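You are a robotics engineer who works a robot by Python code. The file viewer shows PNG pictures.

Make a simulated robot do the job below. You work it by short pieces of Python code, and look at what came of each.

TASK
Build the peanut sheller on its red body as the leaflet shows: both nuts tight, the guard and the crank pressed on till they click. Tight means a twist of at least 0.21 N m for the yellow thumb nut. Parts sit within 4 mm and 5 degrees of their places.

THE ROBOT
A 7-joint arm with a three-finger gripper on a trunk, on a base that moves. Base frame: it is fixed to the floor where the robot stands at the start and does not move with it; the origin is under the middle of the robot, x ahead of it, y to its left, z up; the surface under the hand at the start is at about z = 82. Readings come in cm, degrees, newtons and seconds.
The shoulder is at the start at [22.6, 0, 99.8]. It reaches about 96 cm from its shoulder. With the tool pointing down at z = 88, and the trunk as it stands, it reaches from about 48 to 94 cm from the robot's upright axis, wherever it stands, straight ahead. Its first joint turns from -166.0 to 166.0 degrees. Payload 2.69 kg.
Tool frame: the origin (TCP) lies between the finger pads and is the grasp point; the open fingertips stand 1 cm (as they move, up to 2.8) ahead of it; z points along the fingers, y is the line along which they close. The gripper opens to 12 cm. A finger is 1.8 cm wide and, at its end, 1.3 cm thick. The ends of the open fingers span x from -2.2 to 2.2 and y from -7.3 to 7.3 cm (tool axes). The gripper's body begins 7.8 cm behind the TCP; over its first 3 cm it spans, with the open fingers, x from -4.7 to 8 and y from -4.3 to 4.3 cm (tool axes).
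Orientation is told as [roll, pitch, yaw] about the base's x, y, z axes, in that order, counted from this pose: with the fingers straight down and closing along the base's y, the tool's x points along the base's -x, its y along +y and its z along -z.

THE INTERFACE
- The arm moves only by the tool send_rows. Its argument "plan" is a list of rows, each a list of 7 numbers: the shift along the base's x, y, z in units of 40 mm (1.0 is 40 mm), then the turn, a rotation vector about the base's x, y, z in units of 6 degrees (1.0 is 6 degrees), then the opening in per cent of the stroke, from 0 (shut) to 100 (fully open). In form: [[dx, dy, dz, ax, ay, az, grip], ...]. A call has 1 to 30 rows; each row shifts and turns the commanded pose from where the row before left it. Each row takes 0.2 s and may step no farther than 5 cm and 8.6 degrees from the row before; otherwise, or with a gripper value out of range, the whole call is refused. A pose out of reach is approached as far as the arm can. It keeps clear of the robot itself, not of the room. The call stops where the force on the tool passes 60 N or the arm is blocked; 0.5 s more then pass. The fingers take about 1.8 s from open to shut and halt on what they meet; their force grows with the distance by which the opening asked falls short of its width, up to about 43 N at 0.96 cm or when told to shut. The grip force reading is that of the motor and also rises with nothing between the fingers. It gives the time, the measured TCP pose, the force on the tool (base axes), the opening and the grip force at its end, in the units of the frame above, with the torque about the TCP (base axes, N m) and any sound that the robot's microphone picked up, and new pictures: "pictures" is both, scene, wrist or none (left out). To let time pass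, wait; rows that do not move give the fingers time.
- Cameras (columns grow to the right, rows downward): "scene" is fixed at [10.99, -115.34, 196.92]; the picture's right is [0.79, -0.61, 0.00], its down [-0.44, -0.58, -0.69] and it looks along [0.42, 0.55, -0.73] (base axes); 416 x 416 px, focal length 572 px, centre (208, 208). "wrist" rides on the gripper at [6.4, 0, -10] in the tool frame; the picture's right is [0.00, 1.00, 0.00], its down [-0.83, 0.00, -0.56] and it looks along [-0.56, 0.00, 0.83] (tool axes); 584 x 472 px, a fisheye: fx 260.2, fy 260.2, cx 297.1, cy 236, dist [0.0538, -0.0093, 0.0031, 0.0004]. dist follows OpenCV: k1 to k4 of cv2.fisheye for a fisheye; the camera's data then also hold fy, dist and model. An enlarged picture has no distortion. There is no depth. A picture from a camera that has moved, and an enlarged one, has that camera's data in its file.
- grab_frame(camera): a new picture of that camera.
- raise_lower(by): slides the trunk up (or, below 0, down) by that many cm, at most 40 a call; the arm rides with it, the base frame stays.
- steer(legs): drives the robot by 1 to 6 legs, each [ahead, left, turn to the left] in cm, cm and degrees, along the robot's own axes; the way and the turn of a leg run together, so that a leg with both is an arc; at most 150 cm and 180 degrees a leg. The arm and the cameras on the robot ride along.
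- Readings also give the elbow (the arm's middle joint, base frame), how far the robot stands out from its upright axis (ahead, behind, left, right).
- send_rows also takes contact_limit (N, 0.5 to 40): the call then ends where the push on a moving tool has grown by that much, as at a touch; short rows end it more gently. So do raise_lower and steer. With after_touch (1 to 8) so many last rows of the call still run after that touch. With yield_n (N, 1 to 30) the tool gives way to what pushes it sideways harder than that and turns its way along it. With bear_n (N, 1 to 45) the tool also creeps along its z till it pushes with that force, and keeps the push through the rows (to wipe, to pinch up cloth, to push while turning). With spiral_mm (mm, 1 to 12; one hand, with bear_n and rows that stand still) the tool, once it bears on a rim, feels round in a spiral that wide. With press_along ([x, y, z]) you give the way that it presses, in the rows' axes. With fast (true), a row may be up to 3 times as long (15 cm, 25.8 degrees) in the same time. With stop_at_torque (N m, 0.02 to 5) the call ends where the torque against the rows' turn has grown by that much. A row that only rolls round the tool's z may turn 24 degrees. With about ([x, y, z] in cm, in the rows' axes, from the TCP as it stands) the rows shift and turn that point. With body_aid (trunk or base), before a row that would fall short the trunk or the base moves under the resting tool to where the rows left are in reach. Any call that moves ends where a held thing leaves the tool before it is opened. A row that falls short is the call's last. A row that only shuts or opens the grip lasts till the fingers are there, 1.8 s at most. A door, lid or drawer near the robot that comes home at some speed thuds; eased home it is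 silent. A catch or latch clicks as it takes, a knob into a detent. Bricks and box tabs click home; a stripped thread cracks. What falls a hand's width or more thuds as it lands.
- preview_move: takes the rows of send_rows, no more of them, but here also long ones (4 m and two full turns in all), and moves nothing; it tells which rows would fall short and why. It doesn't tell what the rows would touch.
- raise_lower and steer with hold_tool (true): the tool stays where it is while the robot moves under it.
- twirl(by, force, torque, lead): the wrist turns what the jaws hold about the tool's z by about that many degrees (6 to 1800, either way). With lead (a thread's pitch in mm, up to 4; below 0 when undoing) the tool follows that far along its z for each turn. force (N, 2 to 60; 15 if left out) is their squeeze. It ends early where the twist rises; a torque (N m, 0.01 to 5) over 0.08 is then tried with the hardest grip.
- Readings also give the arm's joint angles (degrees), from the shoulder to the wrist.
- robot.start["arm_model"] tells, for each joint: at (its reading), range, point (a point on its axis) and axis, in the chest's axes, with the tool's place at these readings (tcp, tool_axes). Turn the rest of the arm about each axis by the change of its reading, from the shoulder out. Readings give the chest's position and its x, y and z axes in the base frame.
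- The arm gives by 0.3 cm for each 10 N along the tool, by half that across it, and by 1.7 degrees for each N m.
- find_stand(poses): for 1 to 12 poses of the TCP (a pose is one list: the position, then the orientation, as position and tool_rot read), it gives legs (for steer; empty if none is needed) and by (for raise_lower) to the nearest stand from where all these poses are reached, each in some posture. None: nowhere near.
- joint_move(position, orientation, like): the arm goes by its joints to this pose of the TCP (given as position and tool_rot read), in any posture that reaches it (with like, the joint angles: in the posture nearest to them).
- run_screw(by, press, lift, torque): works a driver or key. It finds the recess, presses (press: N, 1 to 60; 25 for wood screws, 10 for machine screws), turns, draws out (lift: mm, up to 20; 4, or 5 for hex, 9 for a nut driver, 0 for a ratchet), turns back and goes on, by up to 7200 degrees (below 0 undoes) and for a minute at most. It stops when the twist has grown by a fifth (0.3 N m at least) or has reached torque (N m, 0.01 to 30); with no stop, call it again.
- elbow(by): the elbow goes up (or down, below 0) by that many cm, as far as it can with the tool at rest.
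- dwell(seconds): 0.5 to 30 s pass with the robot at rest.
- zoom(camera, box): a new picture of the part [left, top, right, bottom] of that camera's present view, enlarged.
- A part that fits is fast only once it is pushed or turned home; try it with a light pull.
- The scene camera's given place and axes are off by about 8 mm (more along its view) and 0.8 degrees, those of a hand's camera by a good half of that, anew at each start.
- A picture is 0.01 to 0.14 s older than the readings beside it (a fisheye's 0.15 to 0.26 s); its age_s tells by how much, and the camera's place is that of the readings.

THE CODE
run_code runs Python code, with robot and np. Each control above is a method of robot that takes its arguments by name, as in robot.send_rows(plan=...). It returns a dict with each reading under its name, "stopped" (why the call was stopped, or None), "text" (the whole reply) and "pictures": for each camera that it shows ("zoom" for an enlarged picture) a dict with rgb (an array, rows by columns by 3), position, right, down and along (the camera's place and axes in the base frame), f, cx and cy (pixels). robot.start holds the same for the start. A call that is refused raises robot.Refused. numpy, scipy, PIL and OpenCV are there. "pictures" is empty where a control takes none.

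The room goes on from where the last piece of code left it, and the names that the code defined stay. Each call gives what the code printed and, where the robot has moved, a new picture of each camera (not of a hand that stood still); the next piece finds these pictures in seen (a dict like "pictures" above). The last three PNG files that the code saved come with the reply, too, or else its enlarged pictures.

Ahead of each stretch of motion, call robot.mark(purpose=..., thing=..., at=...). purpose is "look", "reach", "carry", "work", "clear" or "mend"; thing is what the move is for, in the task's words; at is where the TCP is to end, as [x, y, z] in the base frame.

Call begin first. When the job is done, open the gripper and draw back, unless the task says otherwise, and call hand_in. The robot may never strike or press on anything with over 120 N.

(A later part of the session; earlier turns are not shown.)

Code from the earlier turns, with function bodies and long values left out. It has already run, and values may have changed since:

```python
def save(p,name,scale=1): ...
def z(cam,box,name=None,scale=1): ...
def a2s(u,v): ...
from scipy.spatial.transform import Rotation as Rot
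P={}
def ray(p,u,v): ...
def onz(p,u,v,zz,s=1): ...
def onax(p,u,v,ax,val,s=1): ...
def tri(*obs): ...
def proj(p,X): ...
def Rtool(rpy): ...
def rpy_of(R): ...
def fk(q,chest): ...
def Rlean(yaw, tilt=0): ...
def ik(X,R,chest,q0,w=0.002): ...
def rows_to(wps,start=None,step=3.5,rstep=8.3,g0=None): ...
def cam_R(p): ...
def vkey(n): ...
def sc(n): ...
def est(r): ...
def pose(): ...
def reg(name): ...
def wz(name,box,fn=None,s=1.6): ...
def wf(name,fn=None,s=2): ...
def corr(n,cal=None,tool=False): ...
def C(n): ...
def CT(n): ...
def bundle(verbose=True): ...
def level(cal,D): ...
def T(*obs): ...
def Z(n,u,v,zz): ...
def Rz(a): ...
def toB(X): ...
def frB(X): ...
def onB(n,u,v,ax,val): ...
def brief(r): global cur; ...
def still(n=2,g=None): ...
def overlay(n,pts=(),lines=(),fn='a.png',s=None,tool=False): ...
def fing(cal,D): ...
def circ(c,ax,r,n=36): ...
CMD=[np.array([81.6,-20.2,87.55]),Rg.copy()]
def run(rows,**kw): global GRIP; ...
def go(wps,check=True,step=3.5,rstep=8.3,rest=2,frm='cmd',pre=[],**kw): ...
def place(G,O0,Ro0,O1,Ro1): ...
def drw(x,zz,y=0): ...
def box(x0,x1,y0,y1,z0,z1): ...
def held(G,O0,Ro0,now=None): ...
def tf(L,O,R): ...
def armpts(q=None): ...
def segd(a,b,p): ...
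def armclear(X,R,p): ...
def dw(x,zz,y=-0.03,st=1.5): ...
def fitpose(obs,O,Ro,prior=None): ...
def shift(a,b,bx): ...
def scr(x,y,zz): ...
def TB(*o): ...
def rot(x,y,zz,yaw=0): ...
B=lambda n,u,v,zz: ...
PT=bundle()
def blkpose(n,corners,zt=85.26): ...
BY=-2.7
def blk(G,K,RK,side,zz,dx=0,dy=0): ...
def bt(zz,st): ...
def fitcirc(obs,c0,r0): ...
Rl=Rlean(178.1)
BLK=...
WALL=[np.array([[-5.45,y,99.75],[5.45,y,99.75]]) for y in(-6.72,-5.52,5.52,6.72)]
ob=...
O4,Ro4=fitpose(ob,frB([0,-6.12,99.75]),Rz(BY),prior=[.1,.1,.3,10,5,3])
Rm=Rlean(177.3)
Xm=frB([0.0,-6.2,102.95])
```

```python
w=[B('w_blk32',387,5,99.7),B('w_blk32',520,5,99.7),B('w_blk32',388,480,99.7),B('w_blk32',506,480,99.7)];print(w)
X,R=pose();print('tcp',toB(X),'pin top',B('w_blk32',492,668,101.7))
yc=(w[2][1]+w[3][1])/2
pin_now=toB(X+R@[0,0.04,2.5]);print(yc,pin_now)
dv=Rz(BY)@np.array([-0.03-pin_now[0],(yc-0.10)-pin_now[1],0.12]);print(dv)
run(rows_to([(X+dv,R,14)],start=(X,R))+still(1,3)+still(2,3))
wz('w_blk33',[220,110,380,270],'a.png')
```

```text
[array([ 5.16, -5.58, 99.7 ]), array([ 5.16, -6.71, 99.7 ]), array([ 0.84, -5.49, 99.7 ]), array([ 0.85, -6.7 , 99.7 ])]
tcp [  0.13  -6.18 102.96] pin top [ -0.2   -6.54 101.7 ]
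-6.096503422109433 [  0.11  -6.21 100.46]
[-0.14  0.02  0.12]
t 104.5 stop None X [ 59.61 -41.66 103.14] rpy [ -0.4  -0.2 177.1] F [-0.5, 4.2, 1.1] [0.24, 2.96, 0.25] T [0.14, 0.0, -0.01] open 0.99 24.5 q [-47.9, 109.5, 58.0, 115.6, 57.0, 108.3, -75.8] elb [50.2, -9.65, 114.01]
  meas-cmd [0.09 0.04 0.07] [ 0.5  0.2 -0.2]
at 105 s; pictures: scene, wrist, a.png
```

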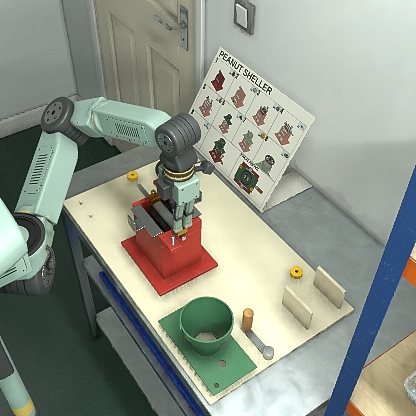

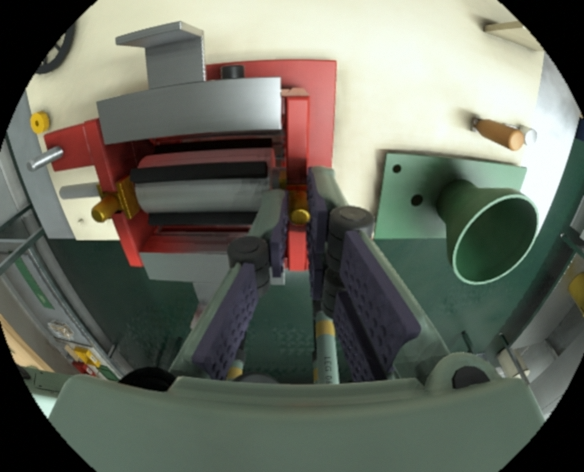

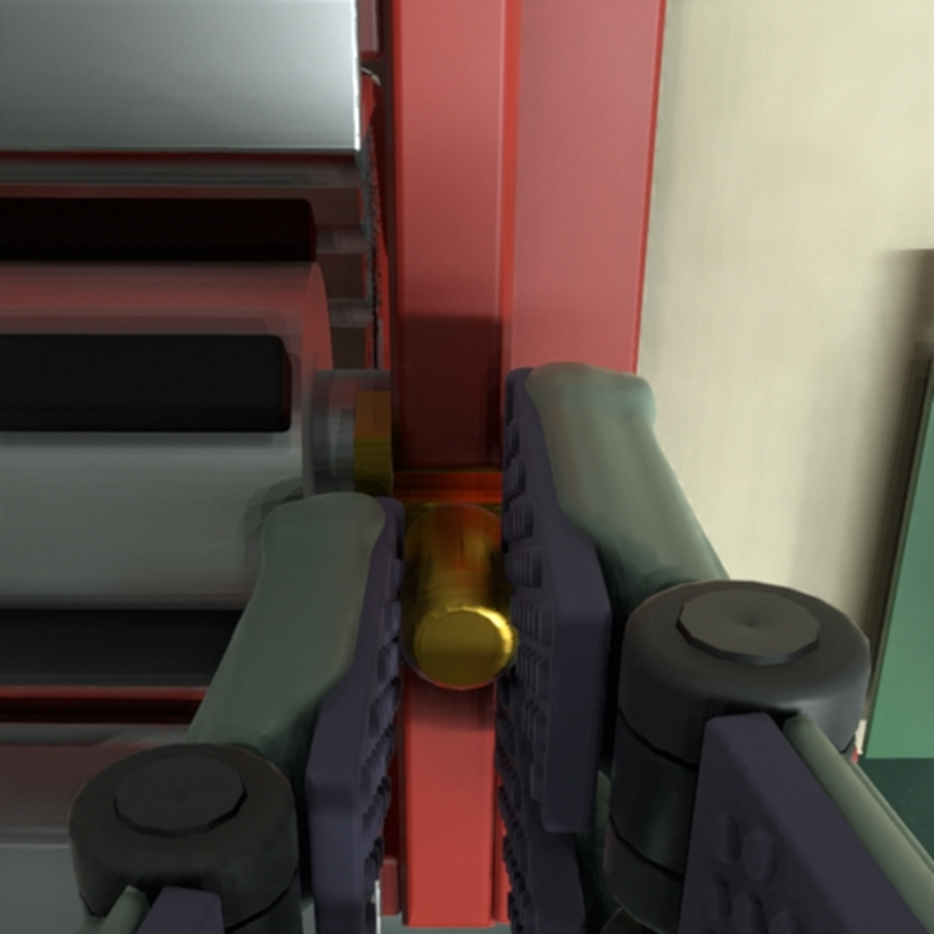

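```python
X,R=pose()
r=go([(X+[0,0,-0.6],R,3,0.1)],frm='meas',contact_limit=6)
print(pose()[0]-X)
wz('w_blk34',[220,110,380,270],'a.png')
```

```text
t 105.7 stop stopped in row 3: the force on the tool changed by as much as was asked; the commanded pose now lies on the row's line, as far along as the tool got X [ 59.58 -41.65 103.15] rpy [ -0.2  -0.1 177. ] F [-0.7, 0.7, 0.8] None T [0.06, -0.05, 0.02] open 1.06 24.5 q [-48.1, 109.4, 57.8, 115.8, 57.0, 108.2, -75.7] elb [50.08, -9.01, 113.56]
  > stopped in row 3: the force on the tool changed by as much as was asked; the commanded pose now lies on the row's line, as far along as the tool got
  meas-cmd [0.06 0.06 0.68] [ 0.2  0.1 -0.3]
[-0.03  0.02  0.01]
at 106 s; pictures: scene, wrist, a.png
```

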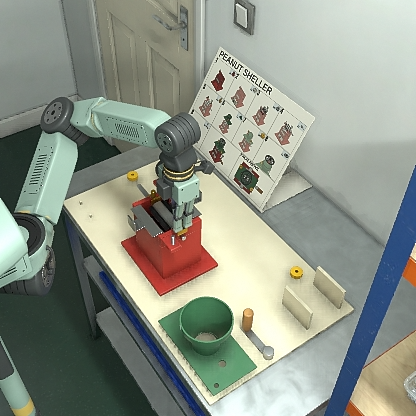

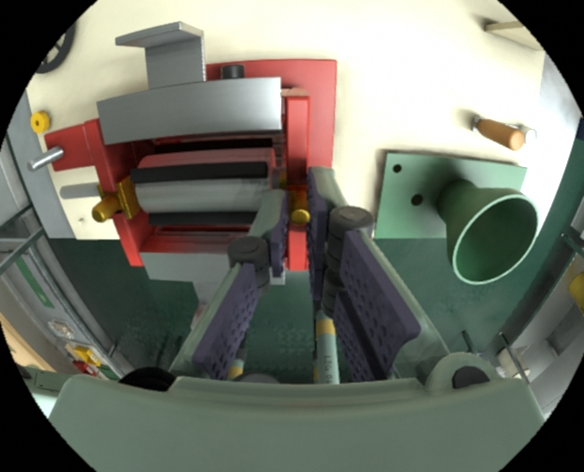

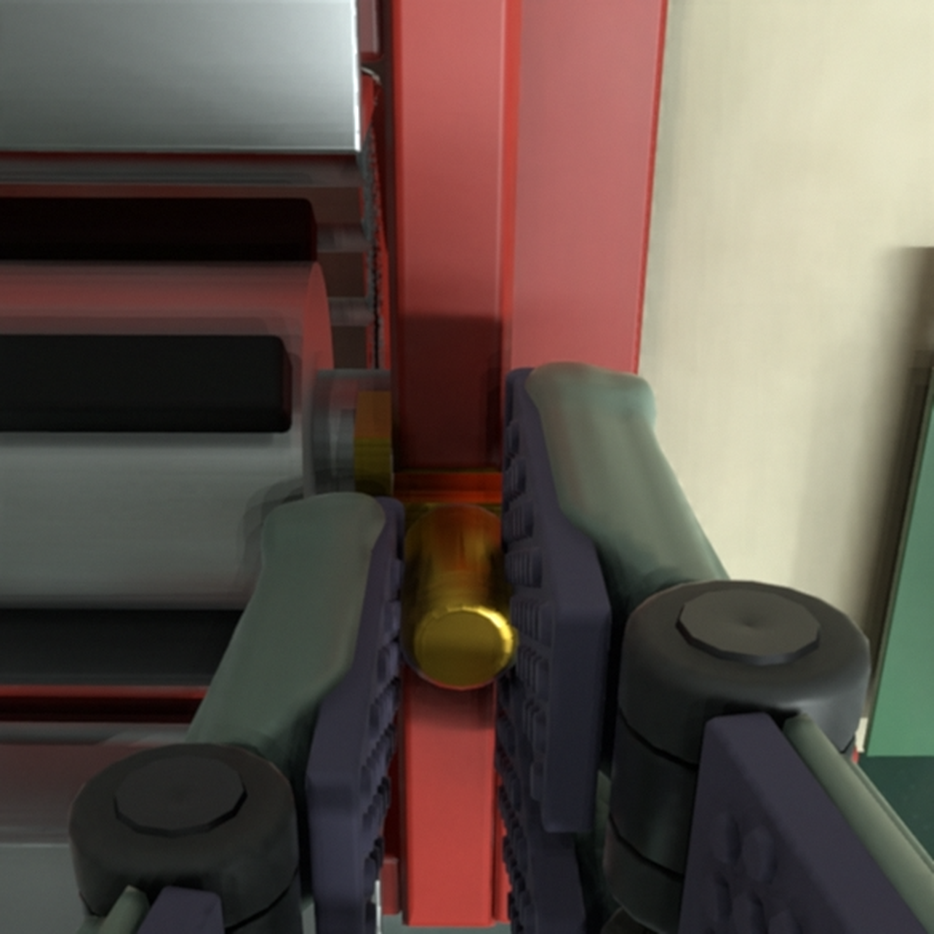

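```python
P['s_34']=z('scene',[155,195,215,255],'b.png',2.2)
P['s_34b']=z('scene',[168,220,198,245],'c.png',2.2)
wz('w_blk34b',[270,160,320,210],'a.png')
```

```text
at 106 s; pictures: b.png, c.png, a.png
```

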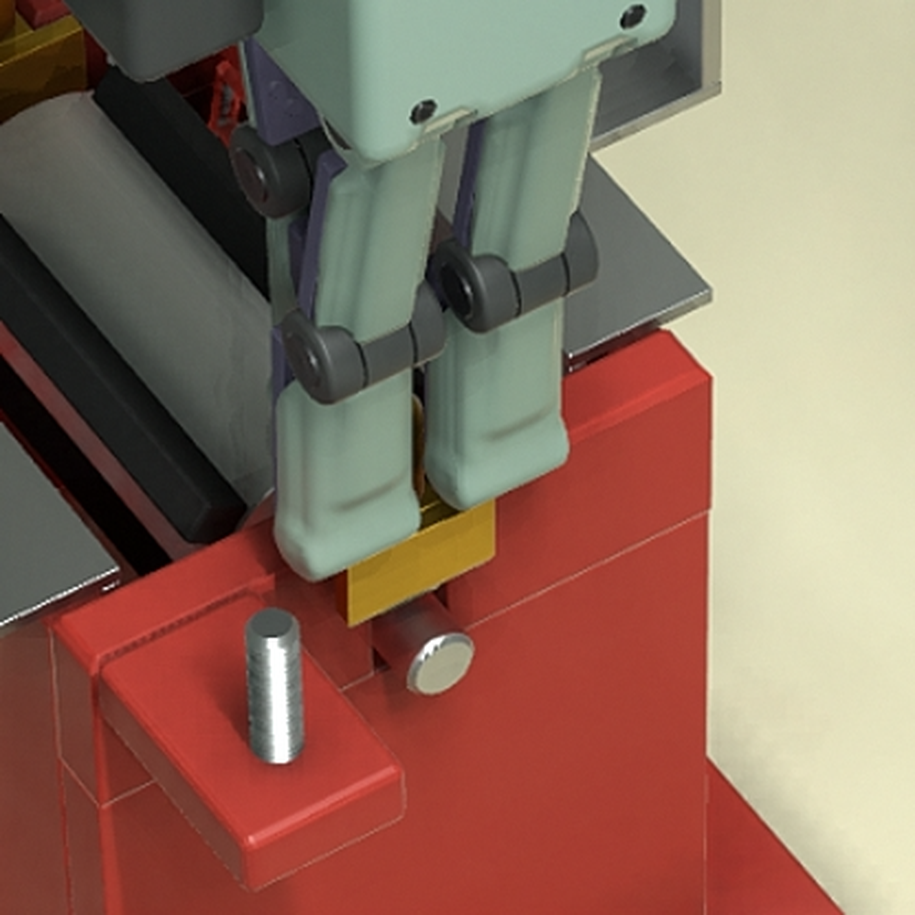

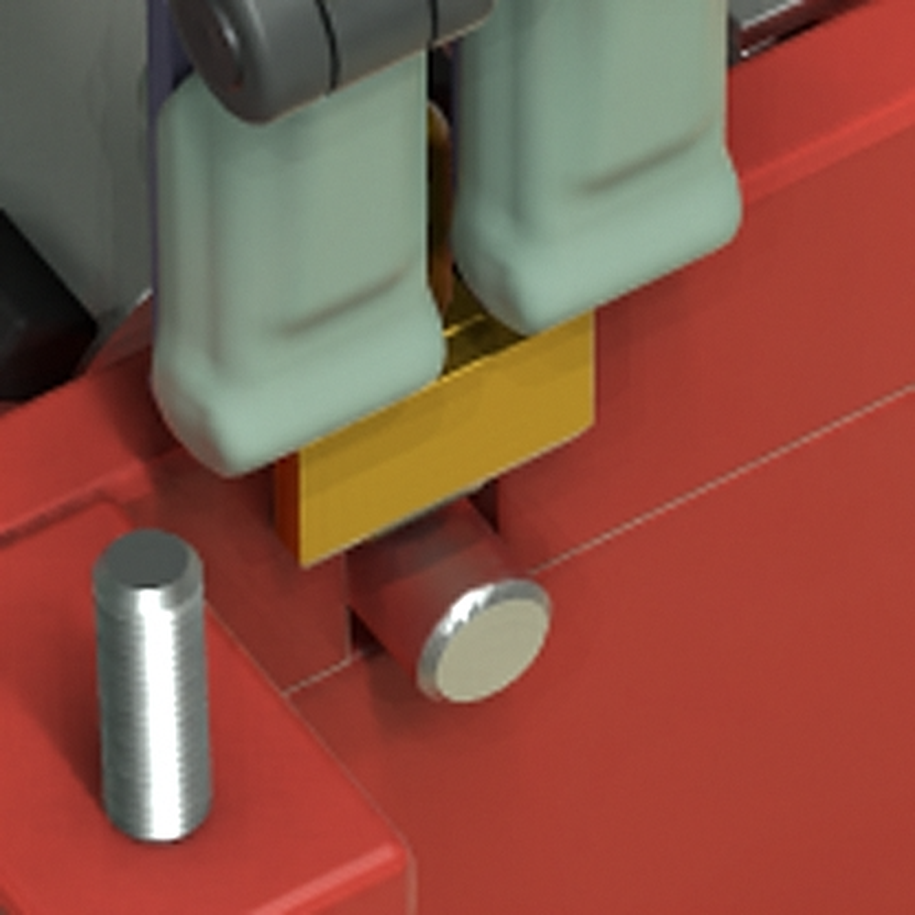

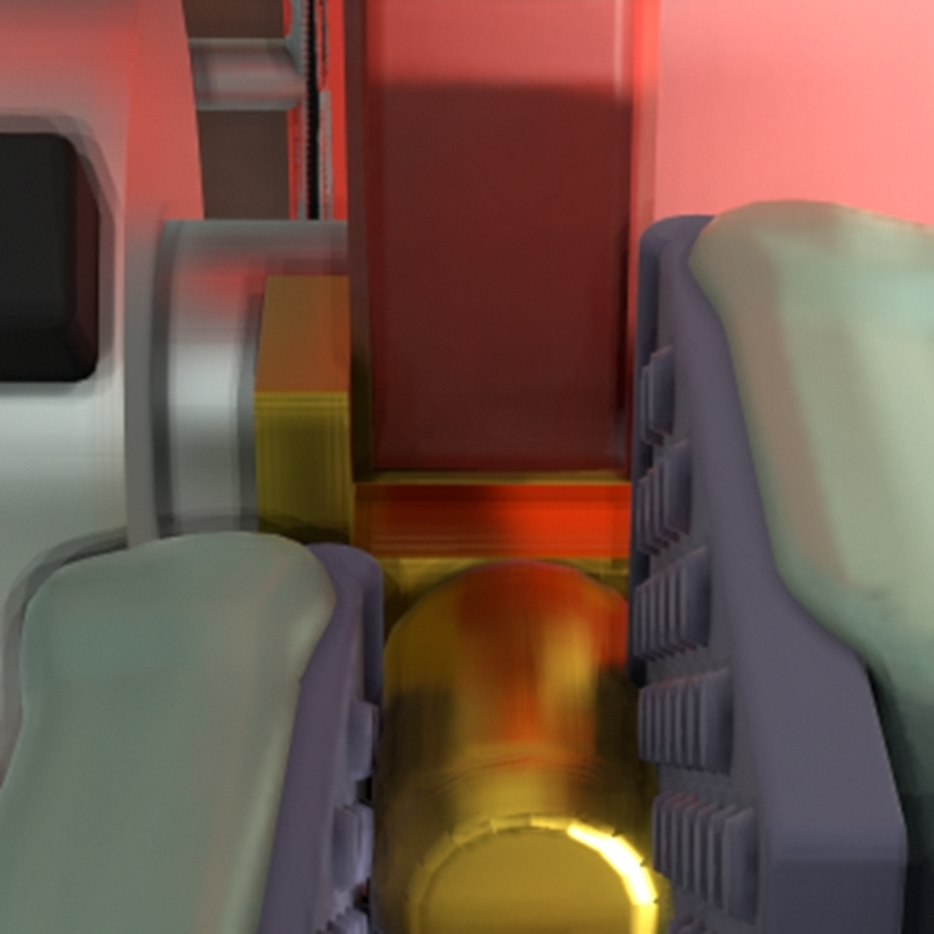

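```python
for yy in (-7.4,-7.5,-7.6): print('shaft end',onB('s_34b',485,640,1,yy))
print('slot bottom corners',onB('s_34b',351,660,1,-6.72),onB('s_34b',540,570,1,-6.72))
for yy in (-7.15,-7.25): print('outer plate bottom',onB('s_34b',302,569,1,yy),onB('s_34b',594,425,1,yy))
print('wall',B('w_blk34b',349,20,99.7),B('w_blk34b',660,20,99.7),'rib',B('w_blk34b',100,280,99.5),'drum/collar',B('w_blk34b',160,222,97.2))
for zt in (99.8,100.1): print('plate',B('w_blk34b',255,392,zt),B('w_blk34b',349,392,zt),B('w_blk34b',266,276,zt-1.3),B('w_blk34b',349,276,zt-1.3),'core',B('w_blk34b',500,558,zt),'slot',B('w_blk34b',500,470,99.8))
print('blk1 ref',[(B('w_blk25',358,432,zt),B('w_blk25',450,499,zt)) for zt in (99.8,)],B('w_blk25',450,485,99.8))
print('long end',[onB('s_26',56,310,1,yy) for yy in (13.7,13.85)])
```

```text
shaft end [ 0.08 -7.4  97.16]
shaft end [ 0.02 -7.5  97.29]
shaft end [-0.04 -7.6  97.43]
slot bottom corners [-0.7  -6.72 96.77] [ 1.   -6.72 96.74]
outer plate bottom [-1.36 -7.15 98.63] [ 1.24 -7.15 98.66]
outer plate bottom [-1.42 -7.25 98.76] [ 1.18 -7.25 98.79]
wall [ 2.5  -5.49 99.7 ] [ 2.51 -6.67 99.7 ] rib [ 1.41 -4.46 99.5 ] drum/collar [ 0.87 -4.47 97.2 ]
plate [ 1.06 -5.09 99.8 ] [ 1.06 -5.47 99.8 ] [ 1.08 -5.05 98.5 ] [ 1.08 -5.41 98.5 ] core [ 0.35 -6.07 99.8 ] slot [ 0.73 -6.07 99.8 ]
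plate [  1.17  -5.11 100.1 ] [  1.18  -5.48 100.1 ] [ 1.18 -5.07 98.8 ] [ 1.18 -5.43 98.8 ] core [  0.48  -6.07 100.1 ] slot [ 0.73 -6.07 99.8 ]
blk1 ref [(array([ 1.28,  7.1 , 99.8 ]), array([ 0.56,  6.18, 99.8 ]))] [ 0.72  6.18 99.8 ]
long end [array([-0.03, 13.7 , 97.36]), array([ 0.04, 13.85, 97.21])]
at 106 s; pictures: none, as the robot has not moved
```

```python
def about(X,R,Pv,rv):
    D=Rot.from_rotvec(rv,degrees=True).as_matrix();return Pv+D@(X-Pv),D@R
X,R=pose();Pv=frB([0,-5.47,98.8]);bx=Rz(BY)@[1,0,0]
X1,R1=about(X,R,Pv,-6*bx);X1=X1+frB([0.06,-0.10,0.06])-frB([0,0,0])
run(rows_to([(X1,R1,0)],start=(X,R),rstep=2)+still(2,0))
Xa=pose()[0]
r=go([(CMD[0]+[0,0,-0.6],CMD[1],0,0.1)],contact_limit=7)
print(pose()[0]-Xa)
wz('w_blk35b',[270,160,320,210],'a.png')
P['s_35b']=z('scene',[168,220,198,245],'c.png',2.2)
```

```text
t 106.9 stop None X [ 59.64 -41.31 103.17] rpy [  5.5   0.1 177.1] F [0.1, 5.2, -1.8] [0.44, 5.56, -2.04] T [0.21, 0.02, 0.01] open 1.02 43.0 q [-51.6, 107.4, 56.2, 116.6, 55.9, 104.7, -73.7] elb [48.97, -7.81, 112.47]
  meas-cmd [-0.01 -0.02 -0.09] [ 0.3 -0.1  0.1]
t 108.7 stop None X [ 59.57 -41.27 102.85] rpy [  5.6   0.2 177.2] F [0.7, 5.1, 4.7] [0.59, 6.21, 4.33] T [0.24, 0.02, 0.0] open 1.02 43.2 q [-51.8, 107.1, 56.5, 117.0, 56.3, 104.3, -73.7] elb [49.14, -7.52, 112.2]
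  meas-cmd [-0.08  0.02  0.2 ] [ 0.2 -0.2  0.2]
[-0.07  0.03 -0.32]
at 109 s; pictures: scene, wrist, a.png, c.png
```

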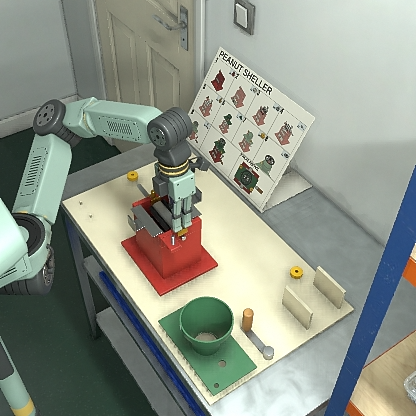

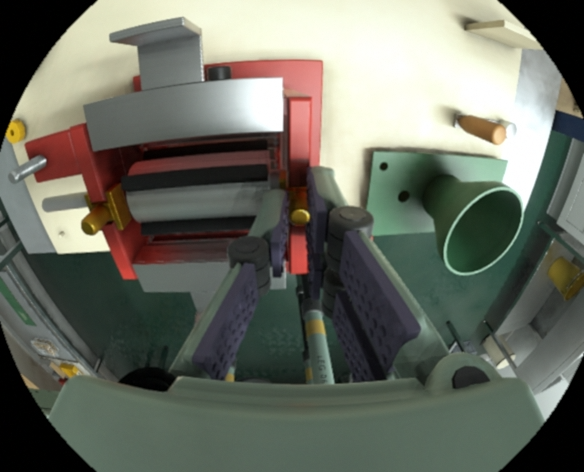

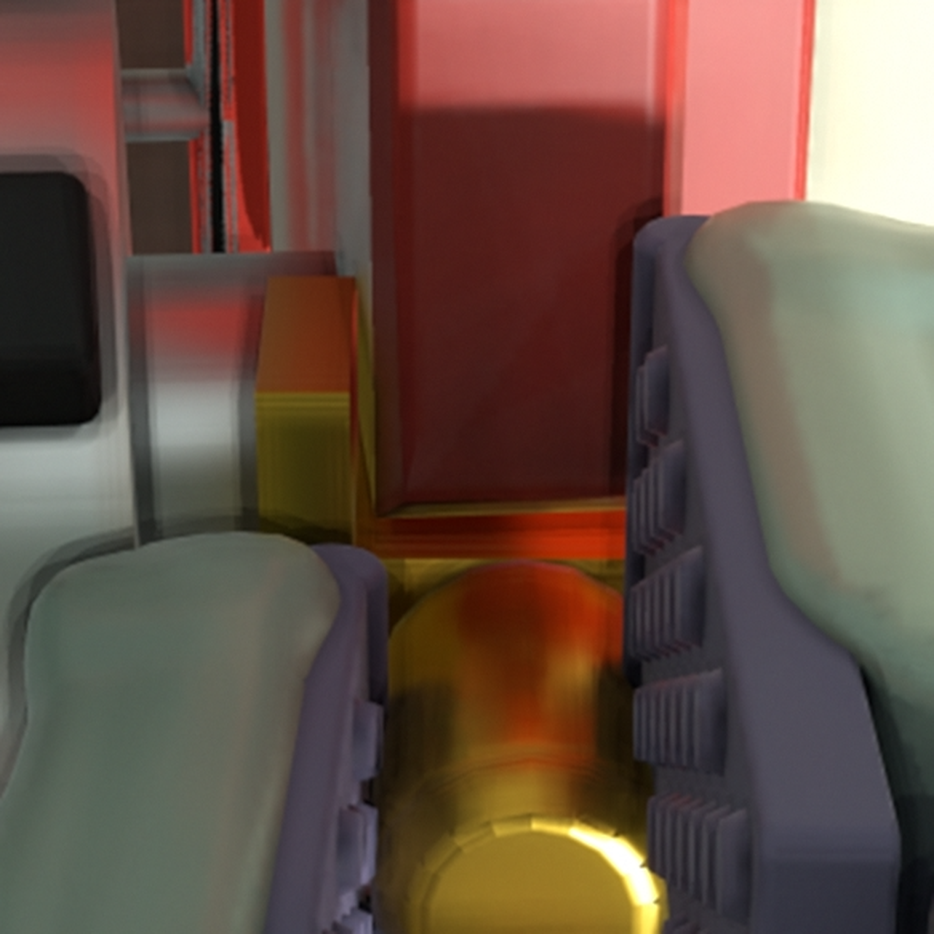

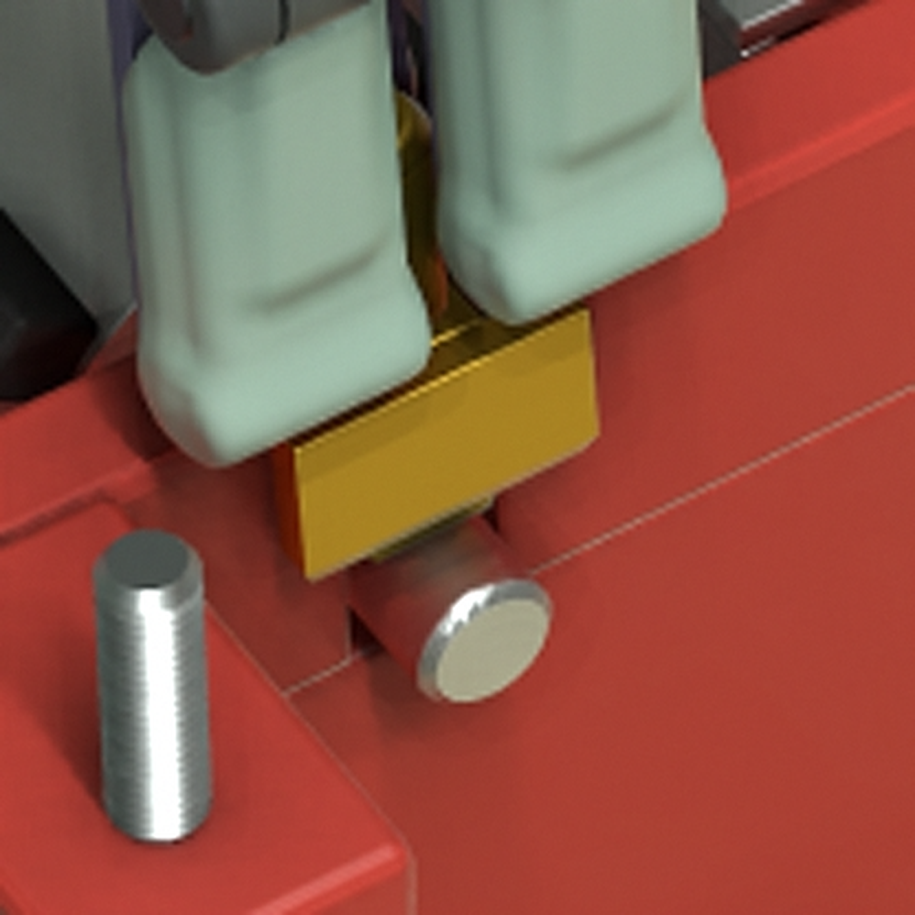

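```python
Pv=frB([0,-5.47,98.5])
X1,R1=about(CMD[0],CMD[1],Pv,5.3*bx);X1=X1+frB([0.03,0.17,0.0])-frB([0,0,0])
run(rows_to([(X1,R1,0)],start=tuple(CMD),rstep=1.5)+still(2,0))
run(still(1,20)+still(2,20))
wz('w_blk36',[220,110,380,270],'a.png')
P['s_36b']=z('scene',[168,220,198,245],'c.png',2.2)
```

```text
t 110.0 stop None X [ 59.61 -41.62 102.8 ] rpy [  0.9  -0.  177.1] F [0.2, 0.9, 4.5] [0.18, 0.35, 4.65] T [-0.03, -0.06, -0.03] open 1.02 43.5 q [-49.7, 110.2, 58.4, 116.1, 56.3, 106.0, -74.5] elb [49.23, -8.9, 114.0]
  meas-cmd [-0.07 -0.11  0.19] [-0.5 -0.   0.1]
t 111.6 stop None X [ 59.61 -41.62 102.79] rpy [  0.9  -0.2 177.2] F [0.3, -0.7, -0.2] [-0.11, -0.05, 0.24] T [0.03, -0.01, -0.03] open 2.41 0.0 q [-49.6, 110.2, 58.5, 116.0, 56.2, 106.1, -74.6] elb [49.46, -8.97, 114.06]
  meas-cmd [-0.06 -0.11  0.18] [-0.4  0.1  0.2]
at 112 s; pictures: scene, wrist, a.png, c.png
```

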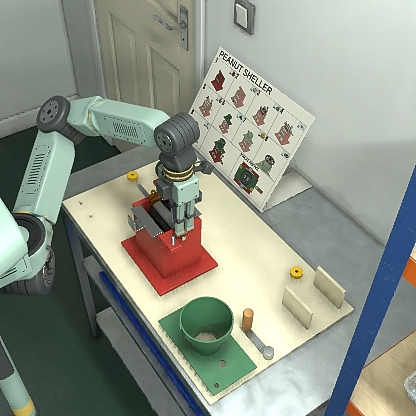

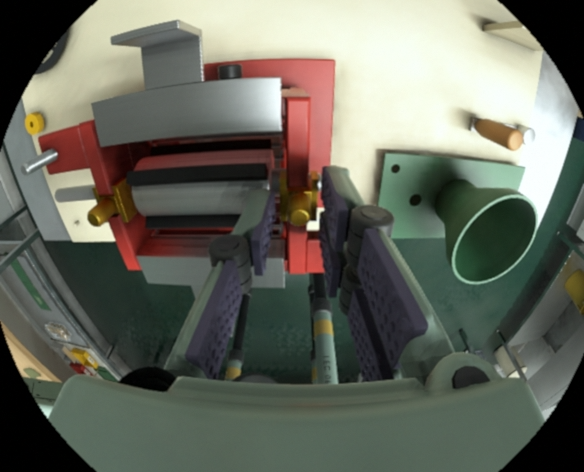

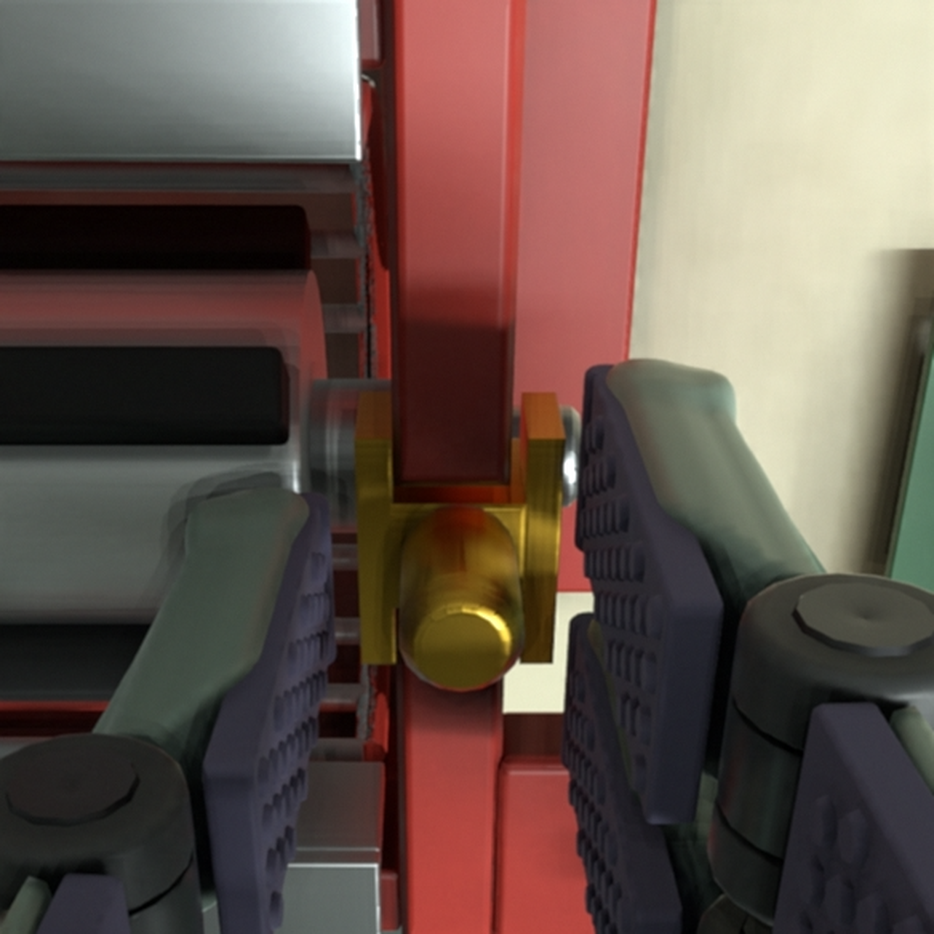

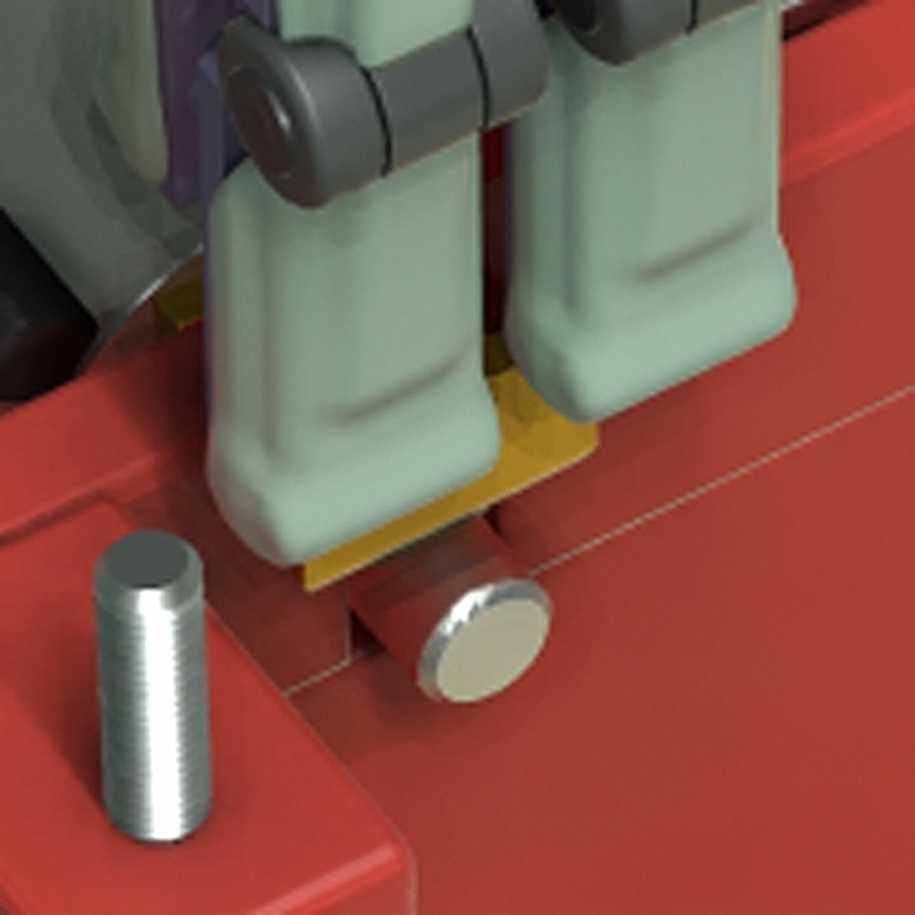

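```python
X,R=pose()
Xl=np.array([51.86,-62.31,93.5])
robot.mark(purpose='reach',thing='lid with hopper',at=list(map(float,Xl)))
go([(X+[0,0,3.5],None,24,1.5),([57,-48,107],Rl,60,2.5),([53,-59,103.5],Rl,100,2.5),(Xl+[0,0,5],Rl,100,2),(Xl+[0,0,3],Rl,100,0.8)],rest=3)
wz('w_lid37',[140,60,450,330],'a.png')
overlay('w_lid37',[],[circ([51.86,-62.31,94.75],[0,0,1],5.7)],'a.png')
```

```text
t 115.9 stop None X [ 51.85 -62.38  96.37] rpy [  0.3  -0.1 178.4] F [0.3, 0.1, 0.2] [0.0, -0.4, -0.43] T [0.0, 0.0, 0.01] open 11.98 0.1 q [-14.4, 111.4, 71.4, 114.9, 62.6, 96.4, -104.1] elb [58.16, -27.15, 114.0]
  meas-cmd [-0.01 -0.07 -0.13] [-0.3  0.1  0.3]
at 116 s; pictures: scene, wrist, a.png
```

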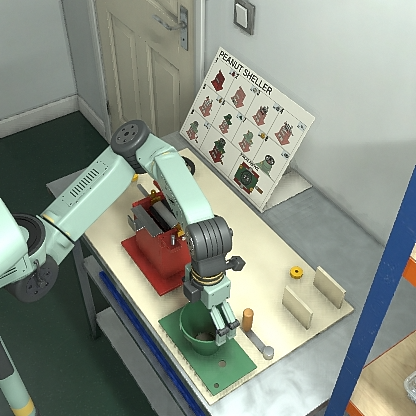

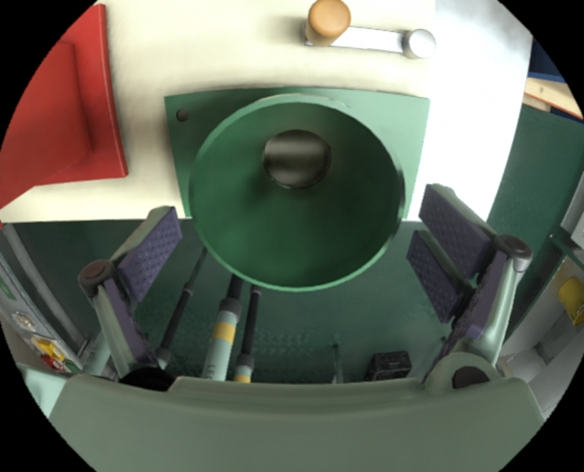

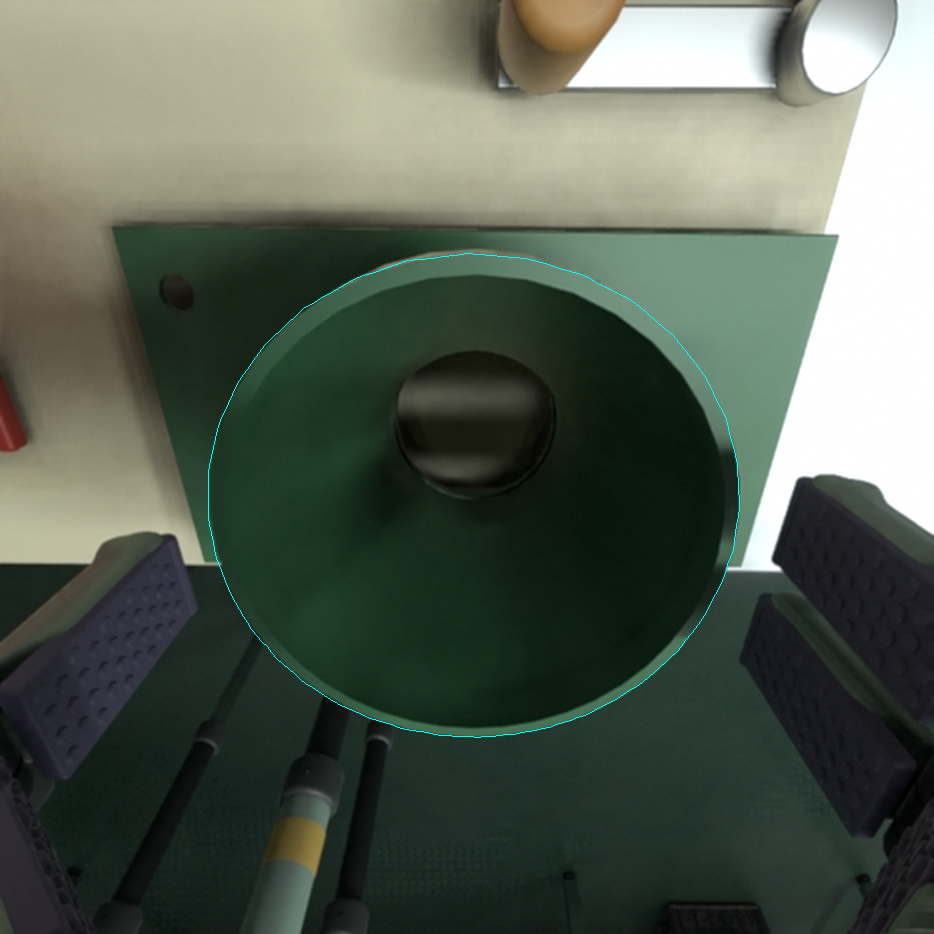

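```python
r=go([(Xl+[0,0.03,0.1],Rl,100,0.6)],contact_limit=5,rest=0)
if not r['stopped']:
    run(still(1,80)+still(2,80))
    G_lid=pose()
    wz('w_lid38',[120,60,480,340],'a.png')
    print(Z('w_lid38',0,0,85.15))
```

```text
t 117.4 stop None X [ 51.72 -62.45  93.49] rpy [  0.3  -0.  178.4] F [0.5, -0.2, -0.6] None T [-0.01, 0.01, -0.01] open 11.98 0.1 q [-14.5, 109.9, 74.3, 117.5, 65.2, 93.7, -105.0] elb [58.76, -27.19, 113.21]
  meas-cmd [-0.14 -0.17 -0.11] [-0.3  0.   0.3]
t 118.8 stop None X [ 51.72 -62.48  93.56] rpy [  0.2   0.  178.4] F [1.2, 0.8, 3.0] [0.16, 0.91, 1.0] T [0.6, 0.02, -0.01] open 11.33 42.8 q [-14.4, 110.0, 74.3, 117.3, 65.1, 93.8, -105.0] elb [58.77, -26.92, 113.35]
  meas-cmd [-0.14 -0.2  -0.04] [-0.2  0.   0.3]
[ 63.55 -51.1   85.15]
at 119 s; pictures: scene, wrist, a.png
```

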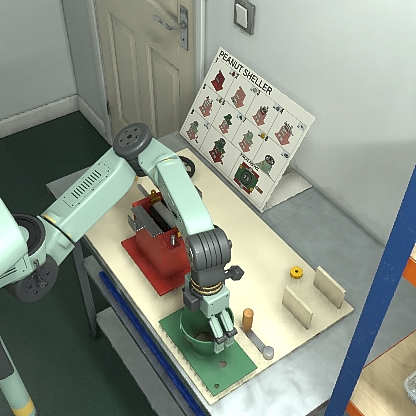

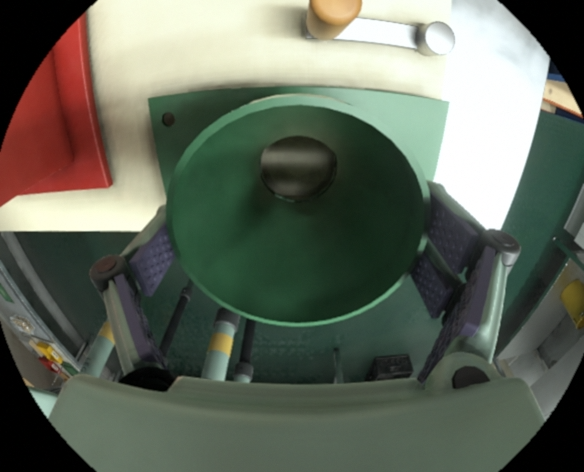

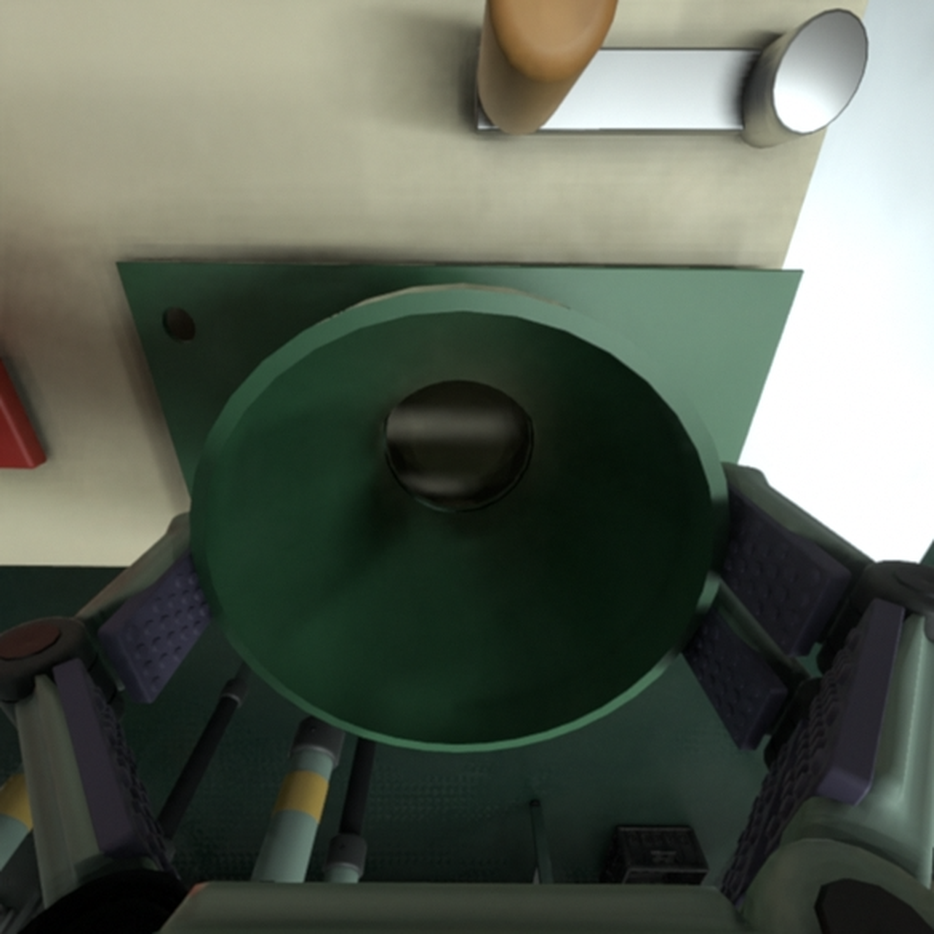

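```python
LO0=np.array([51.84,-62.36,85.14]);LR0=Rz(-1.87)
def lid(G,O,Ro,x,y,zz): return place(G,O,Ro,frB([x,y,zz]),Rz(BY))
robot.mark(purpose='carry',thing='lid with hopper',at=list(map(float,lid(G_lid,LO0,LR0,0,0,100.2)[0])))
X=G_lid[0]
Xe,Re=lid(G_lid,LO0,LR0,0,0,104.0)
wps=[(X+[0,0,2],None,80,0.7),(X+[1.5,0.5,13],None,80,2.8),(X+[3,2,19],Re,80,2.5),(Xe+[-2.5,-13,0.8],Re,80,2.5),(Xe+[0,-1.5,0.8],Re,80,2.5),(Xe,Re,80,0.8)]
go(wps,rest=3)
wz('w_lid39',[120,60,480,340],'a.png')
wz('w_lid39b',[110,70,230,190],'b.png')
P['s_39']=z('scene',[115,150,235,270],'c.png',2.2)
```

```text
t 124.1 stop None X [ 59.78 -35.75 112.37] rpy [  0.3  -0.  177.7] F [0.1, 0.1, -3.9] [-0.09, -0.26, -4.47] T [0.01, 0.0, 0.01] open 11.33 43.4 q [-56.5, 117.1, 50.8, 104.1, 49.8, 115.5, -64.7] elb [44.86, -7.68, 118.43]
  meas-cmd [-0.05 -0.1  -0.05] [-0.2  0.   0.1]
at 124 s; pictures: scene, wrist, a.png, b.png, c.png
```

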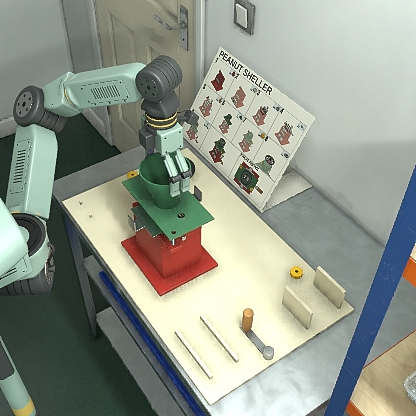

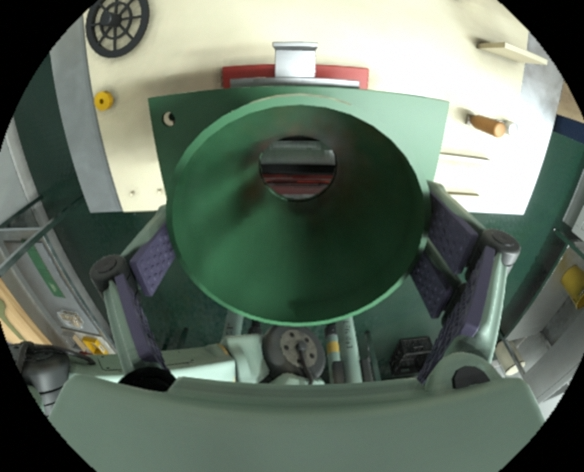

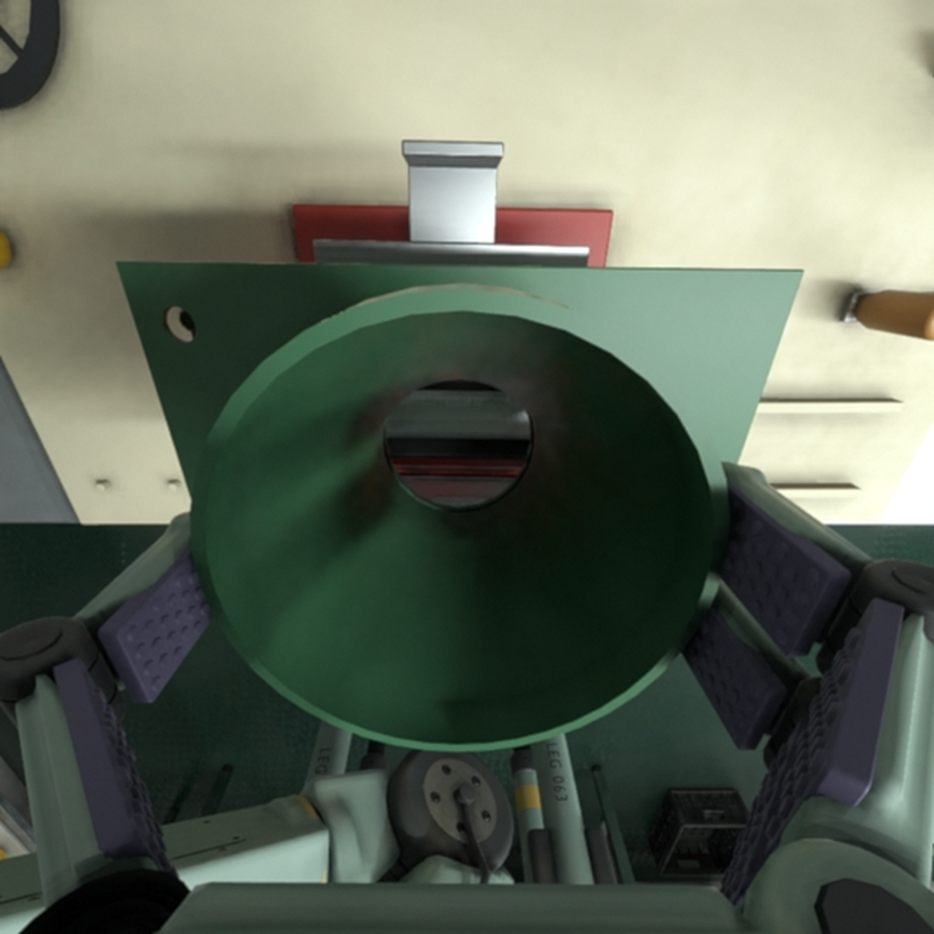

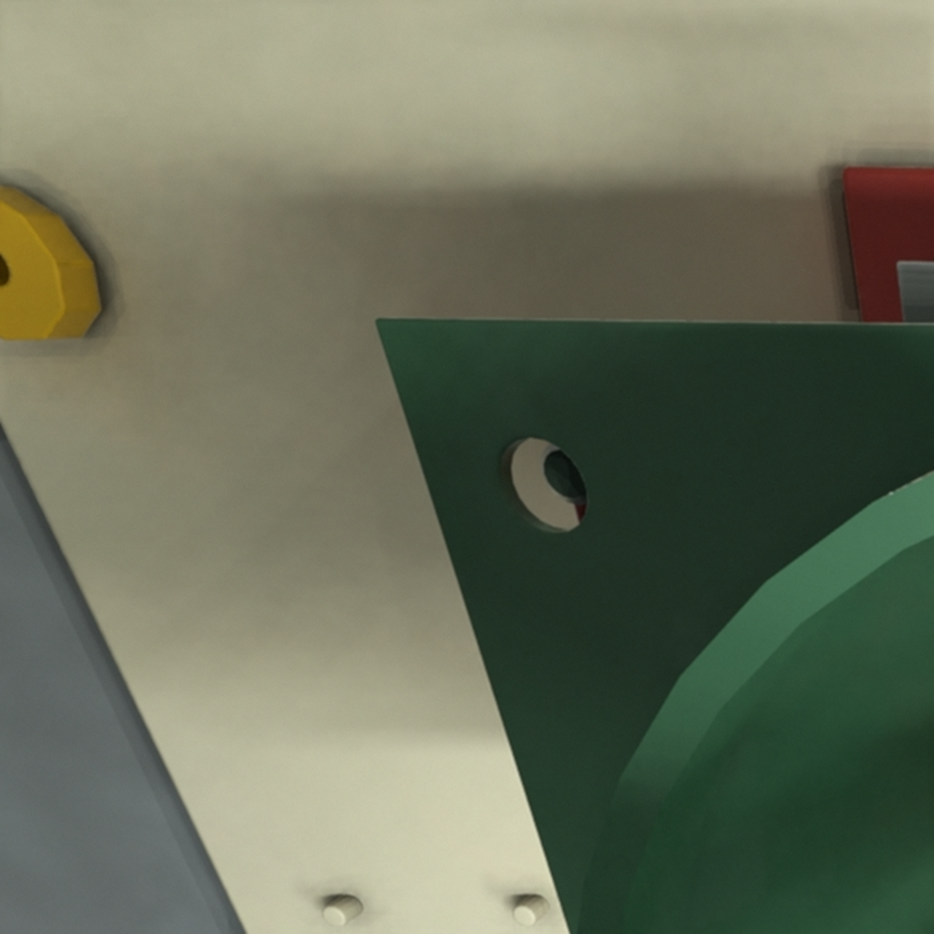

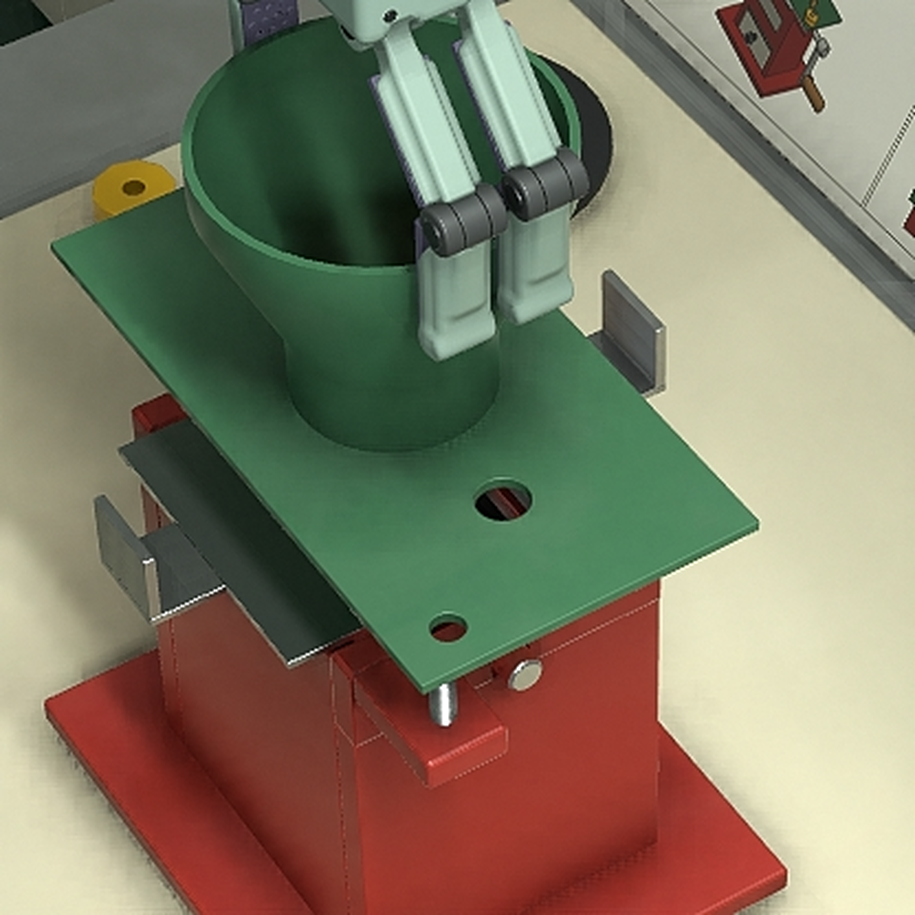

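```python
wz('w_lid39c',[150,101,186,137],'a.png')
ob=[('w_lid39b',376,319,[5.77,10.96,0]),('w_lid39b',543,484,[4.0,9.48,0]),('w_lid39',803,270,[5.77,-10.96,0]),('s_39',51,244,[-5.77,10.96,0]),('s_39',422,689,[-5.77,-10.96,0]),('s_39',759,523,[5.77,-10.96,0]),('s_39',448,627,[-4,-9.48,0])]
O,Ro=held(G_lid,LO0,LR0);print(toB(O),Rot.from_matrix(Rz(-BY)@Ro).as_rotvec(degrees=True))
O2,Ro2=fitpose(ob,O,Ro,prior=[.3,.3,.1,1,1,2]);print(toB(O2),Rot.from_matrix(Rz(-BY)@Ro2).as_rotvec(degrees=True))
print('holes',toB(O2+Ro2@[4,9.48,-.3]),toB(O2+Ro2@[-4,-9.48,-.3]),'big',B('s_39',503,499,O2[2]),'studs',toB(PT['studP']),toB(PT['studM']))
print('base corners',B('w_lid39b',845,169,84.6),B('w_lid39',613,211,84.6),toB(PT['bp++']),toB(PT['bp+-']))
```

```text
[ -0.05  -0.13 103.95] [-0.17  0.04  0.1 ]
fit [ 0.04 -0.16 -0.03 -0.    0.1   0.19] rms 0.46
[  0.    -0.29 103.92] [-0.18  0.14  0.3 ]
holes [  3.95   9.21 103.58] [ -3.95  -9.79 103.66] big [  0.11  -6.31 103.92] studs [  3.98   9.49 102.6 ] [ -3.98  -9.49 102.58]
base corners [ 8.35  9.92 84.6 ] [ 8.32 -9.86 84.6 ] [ 8.4   9.94 84.58] [ 8.37 -9.88 84.66]
at 124 s; pictures: a.png
```

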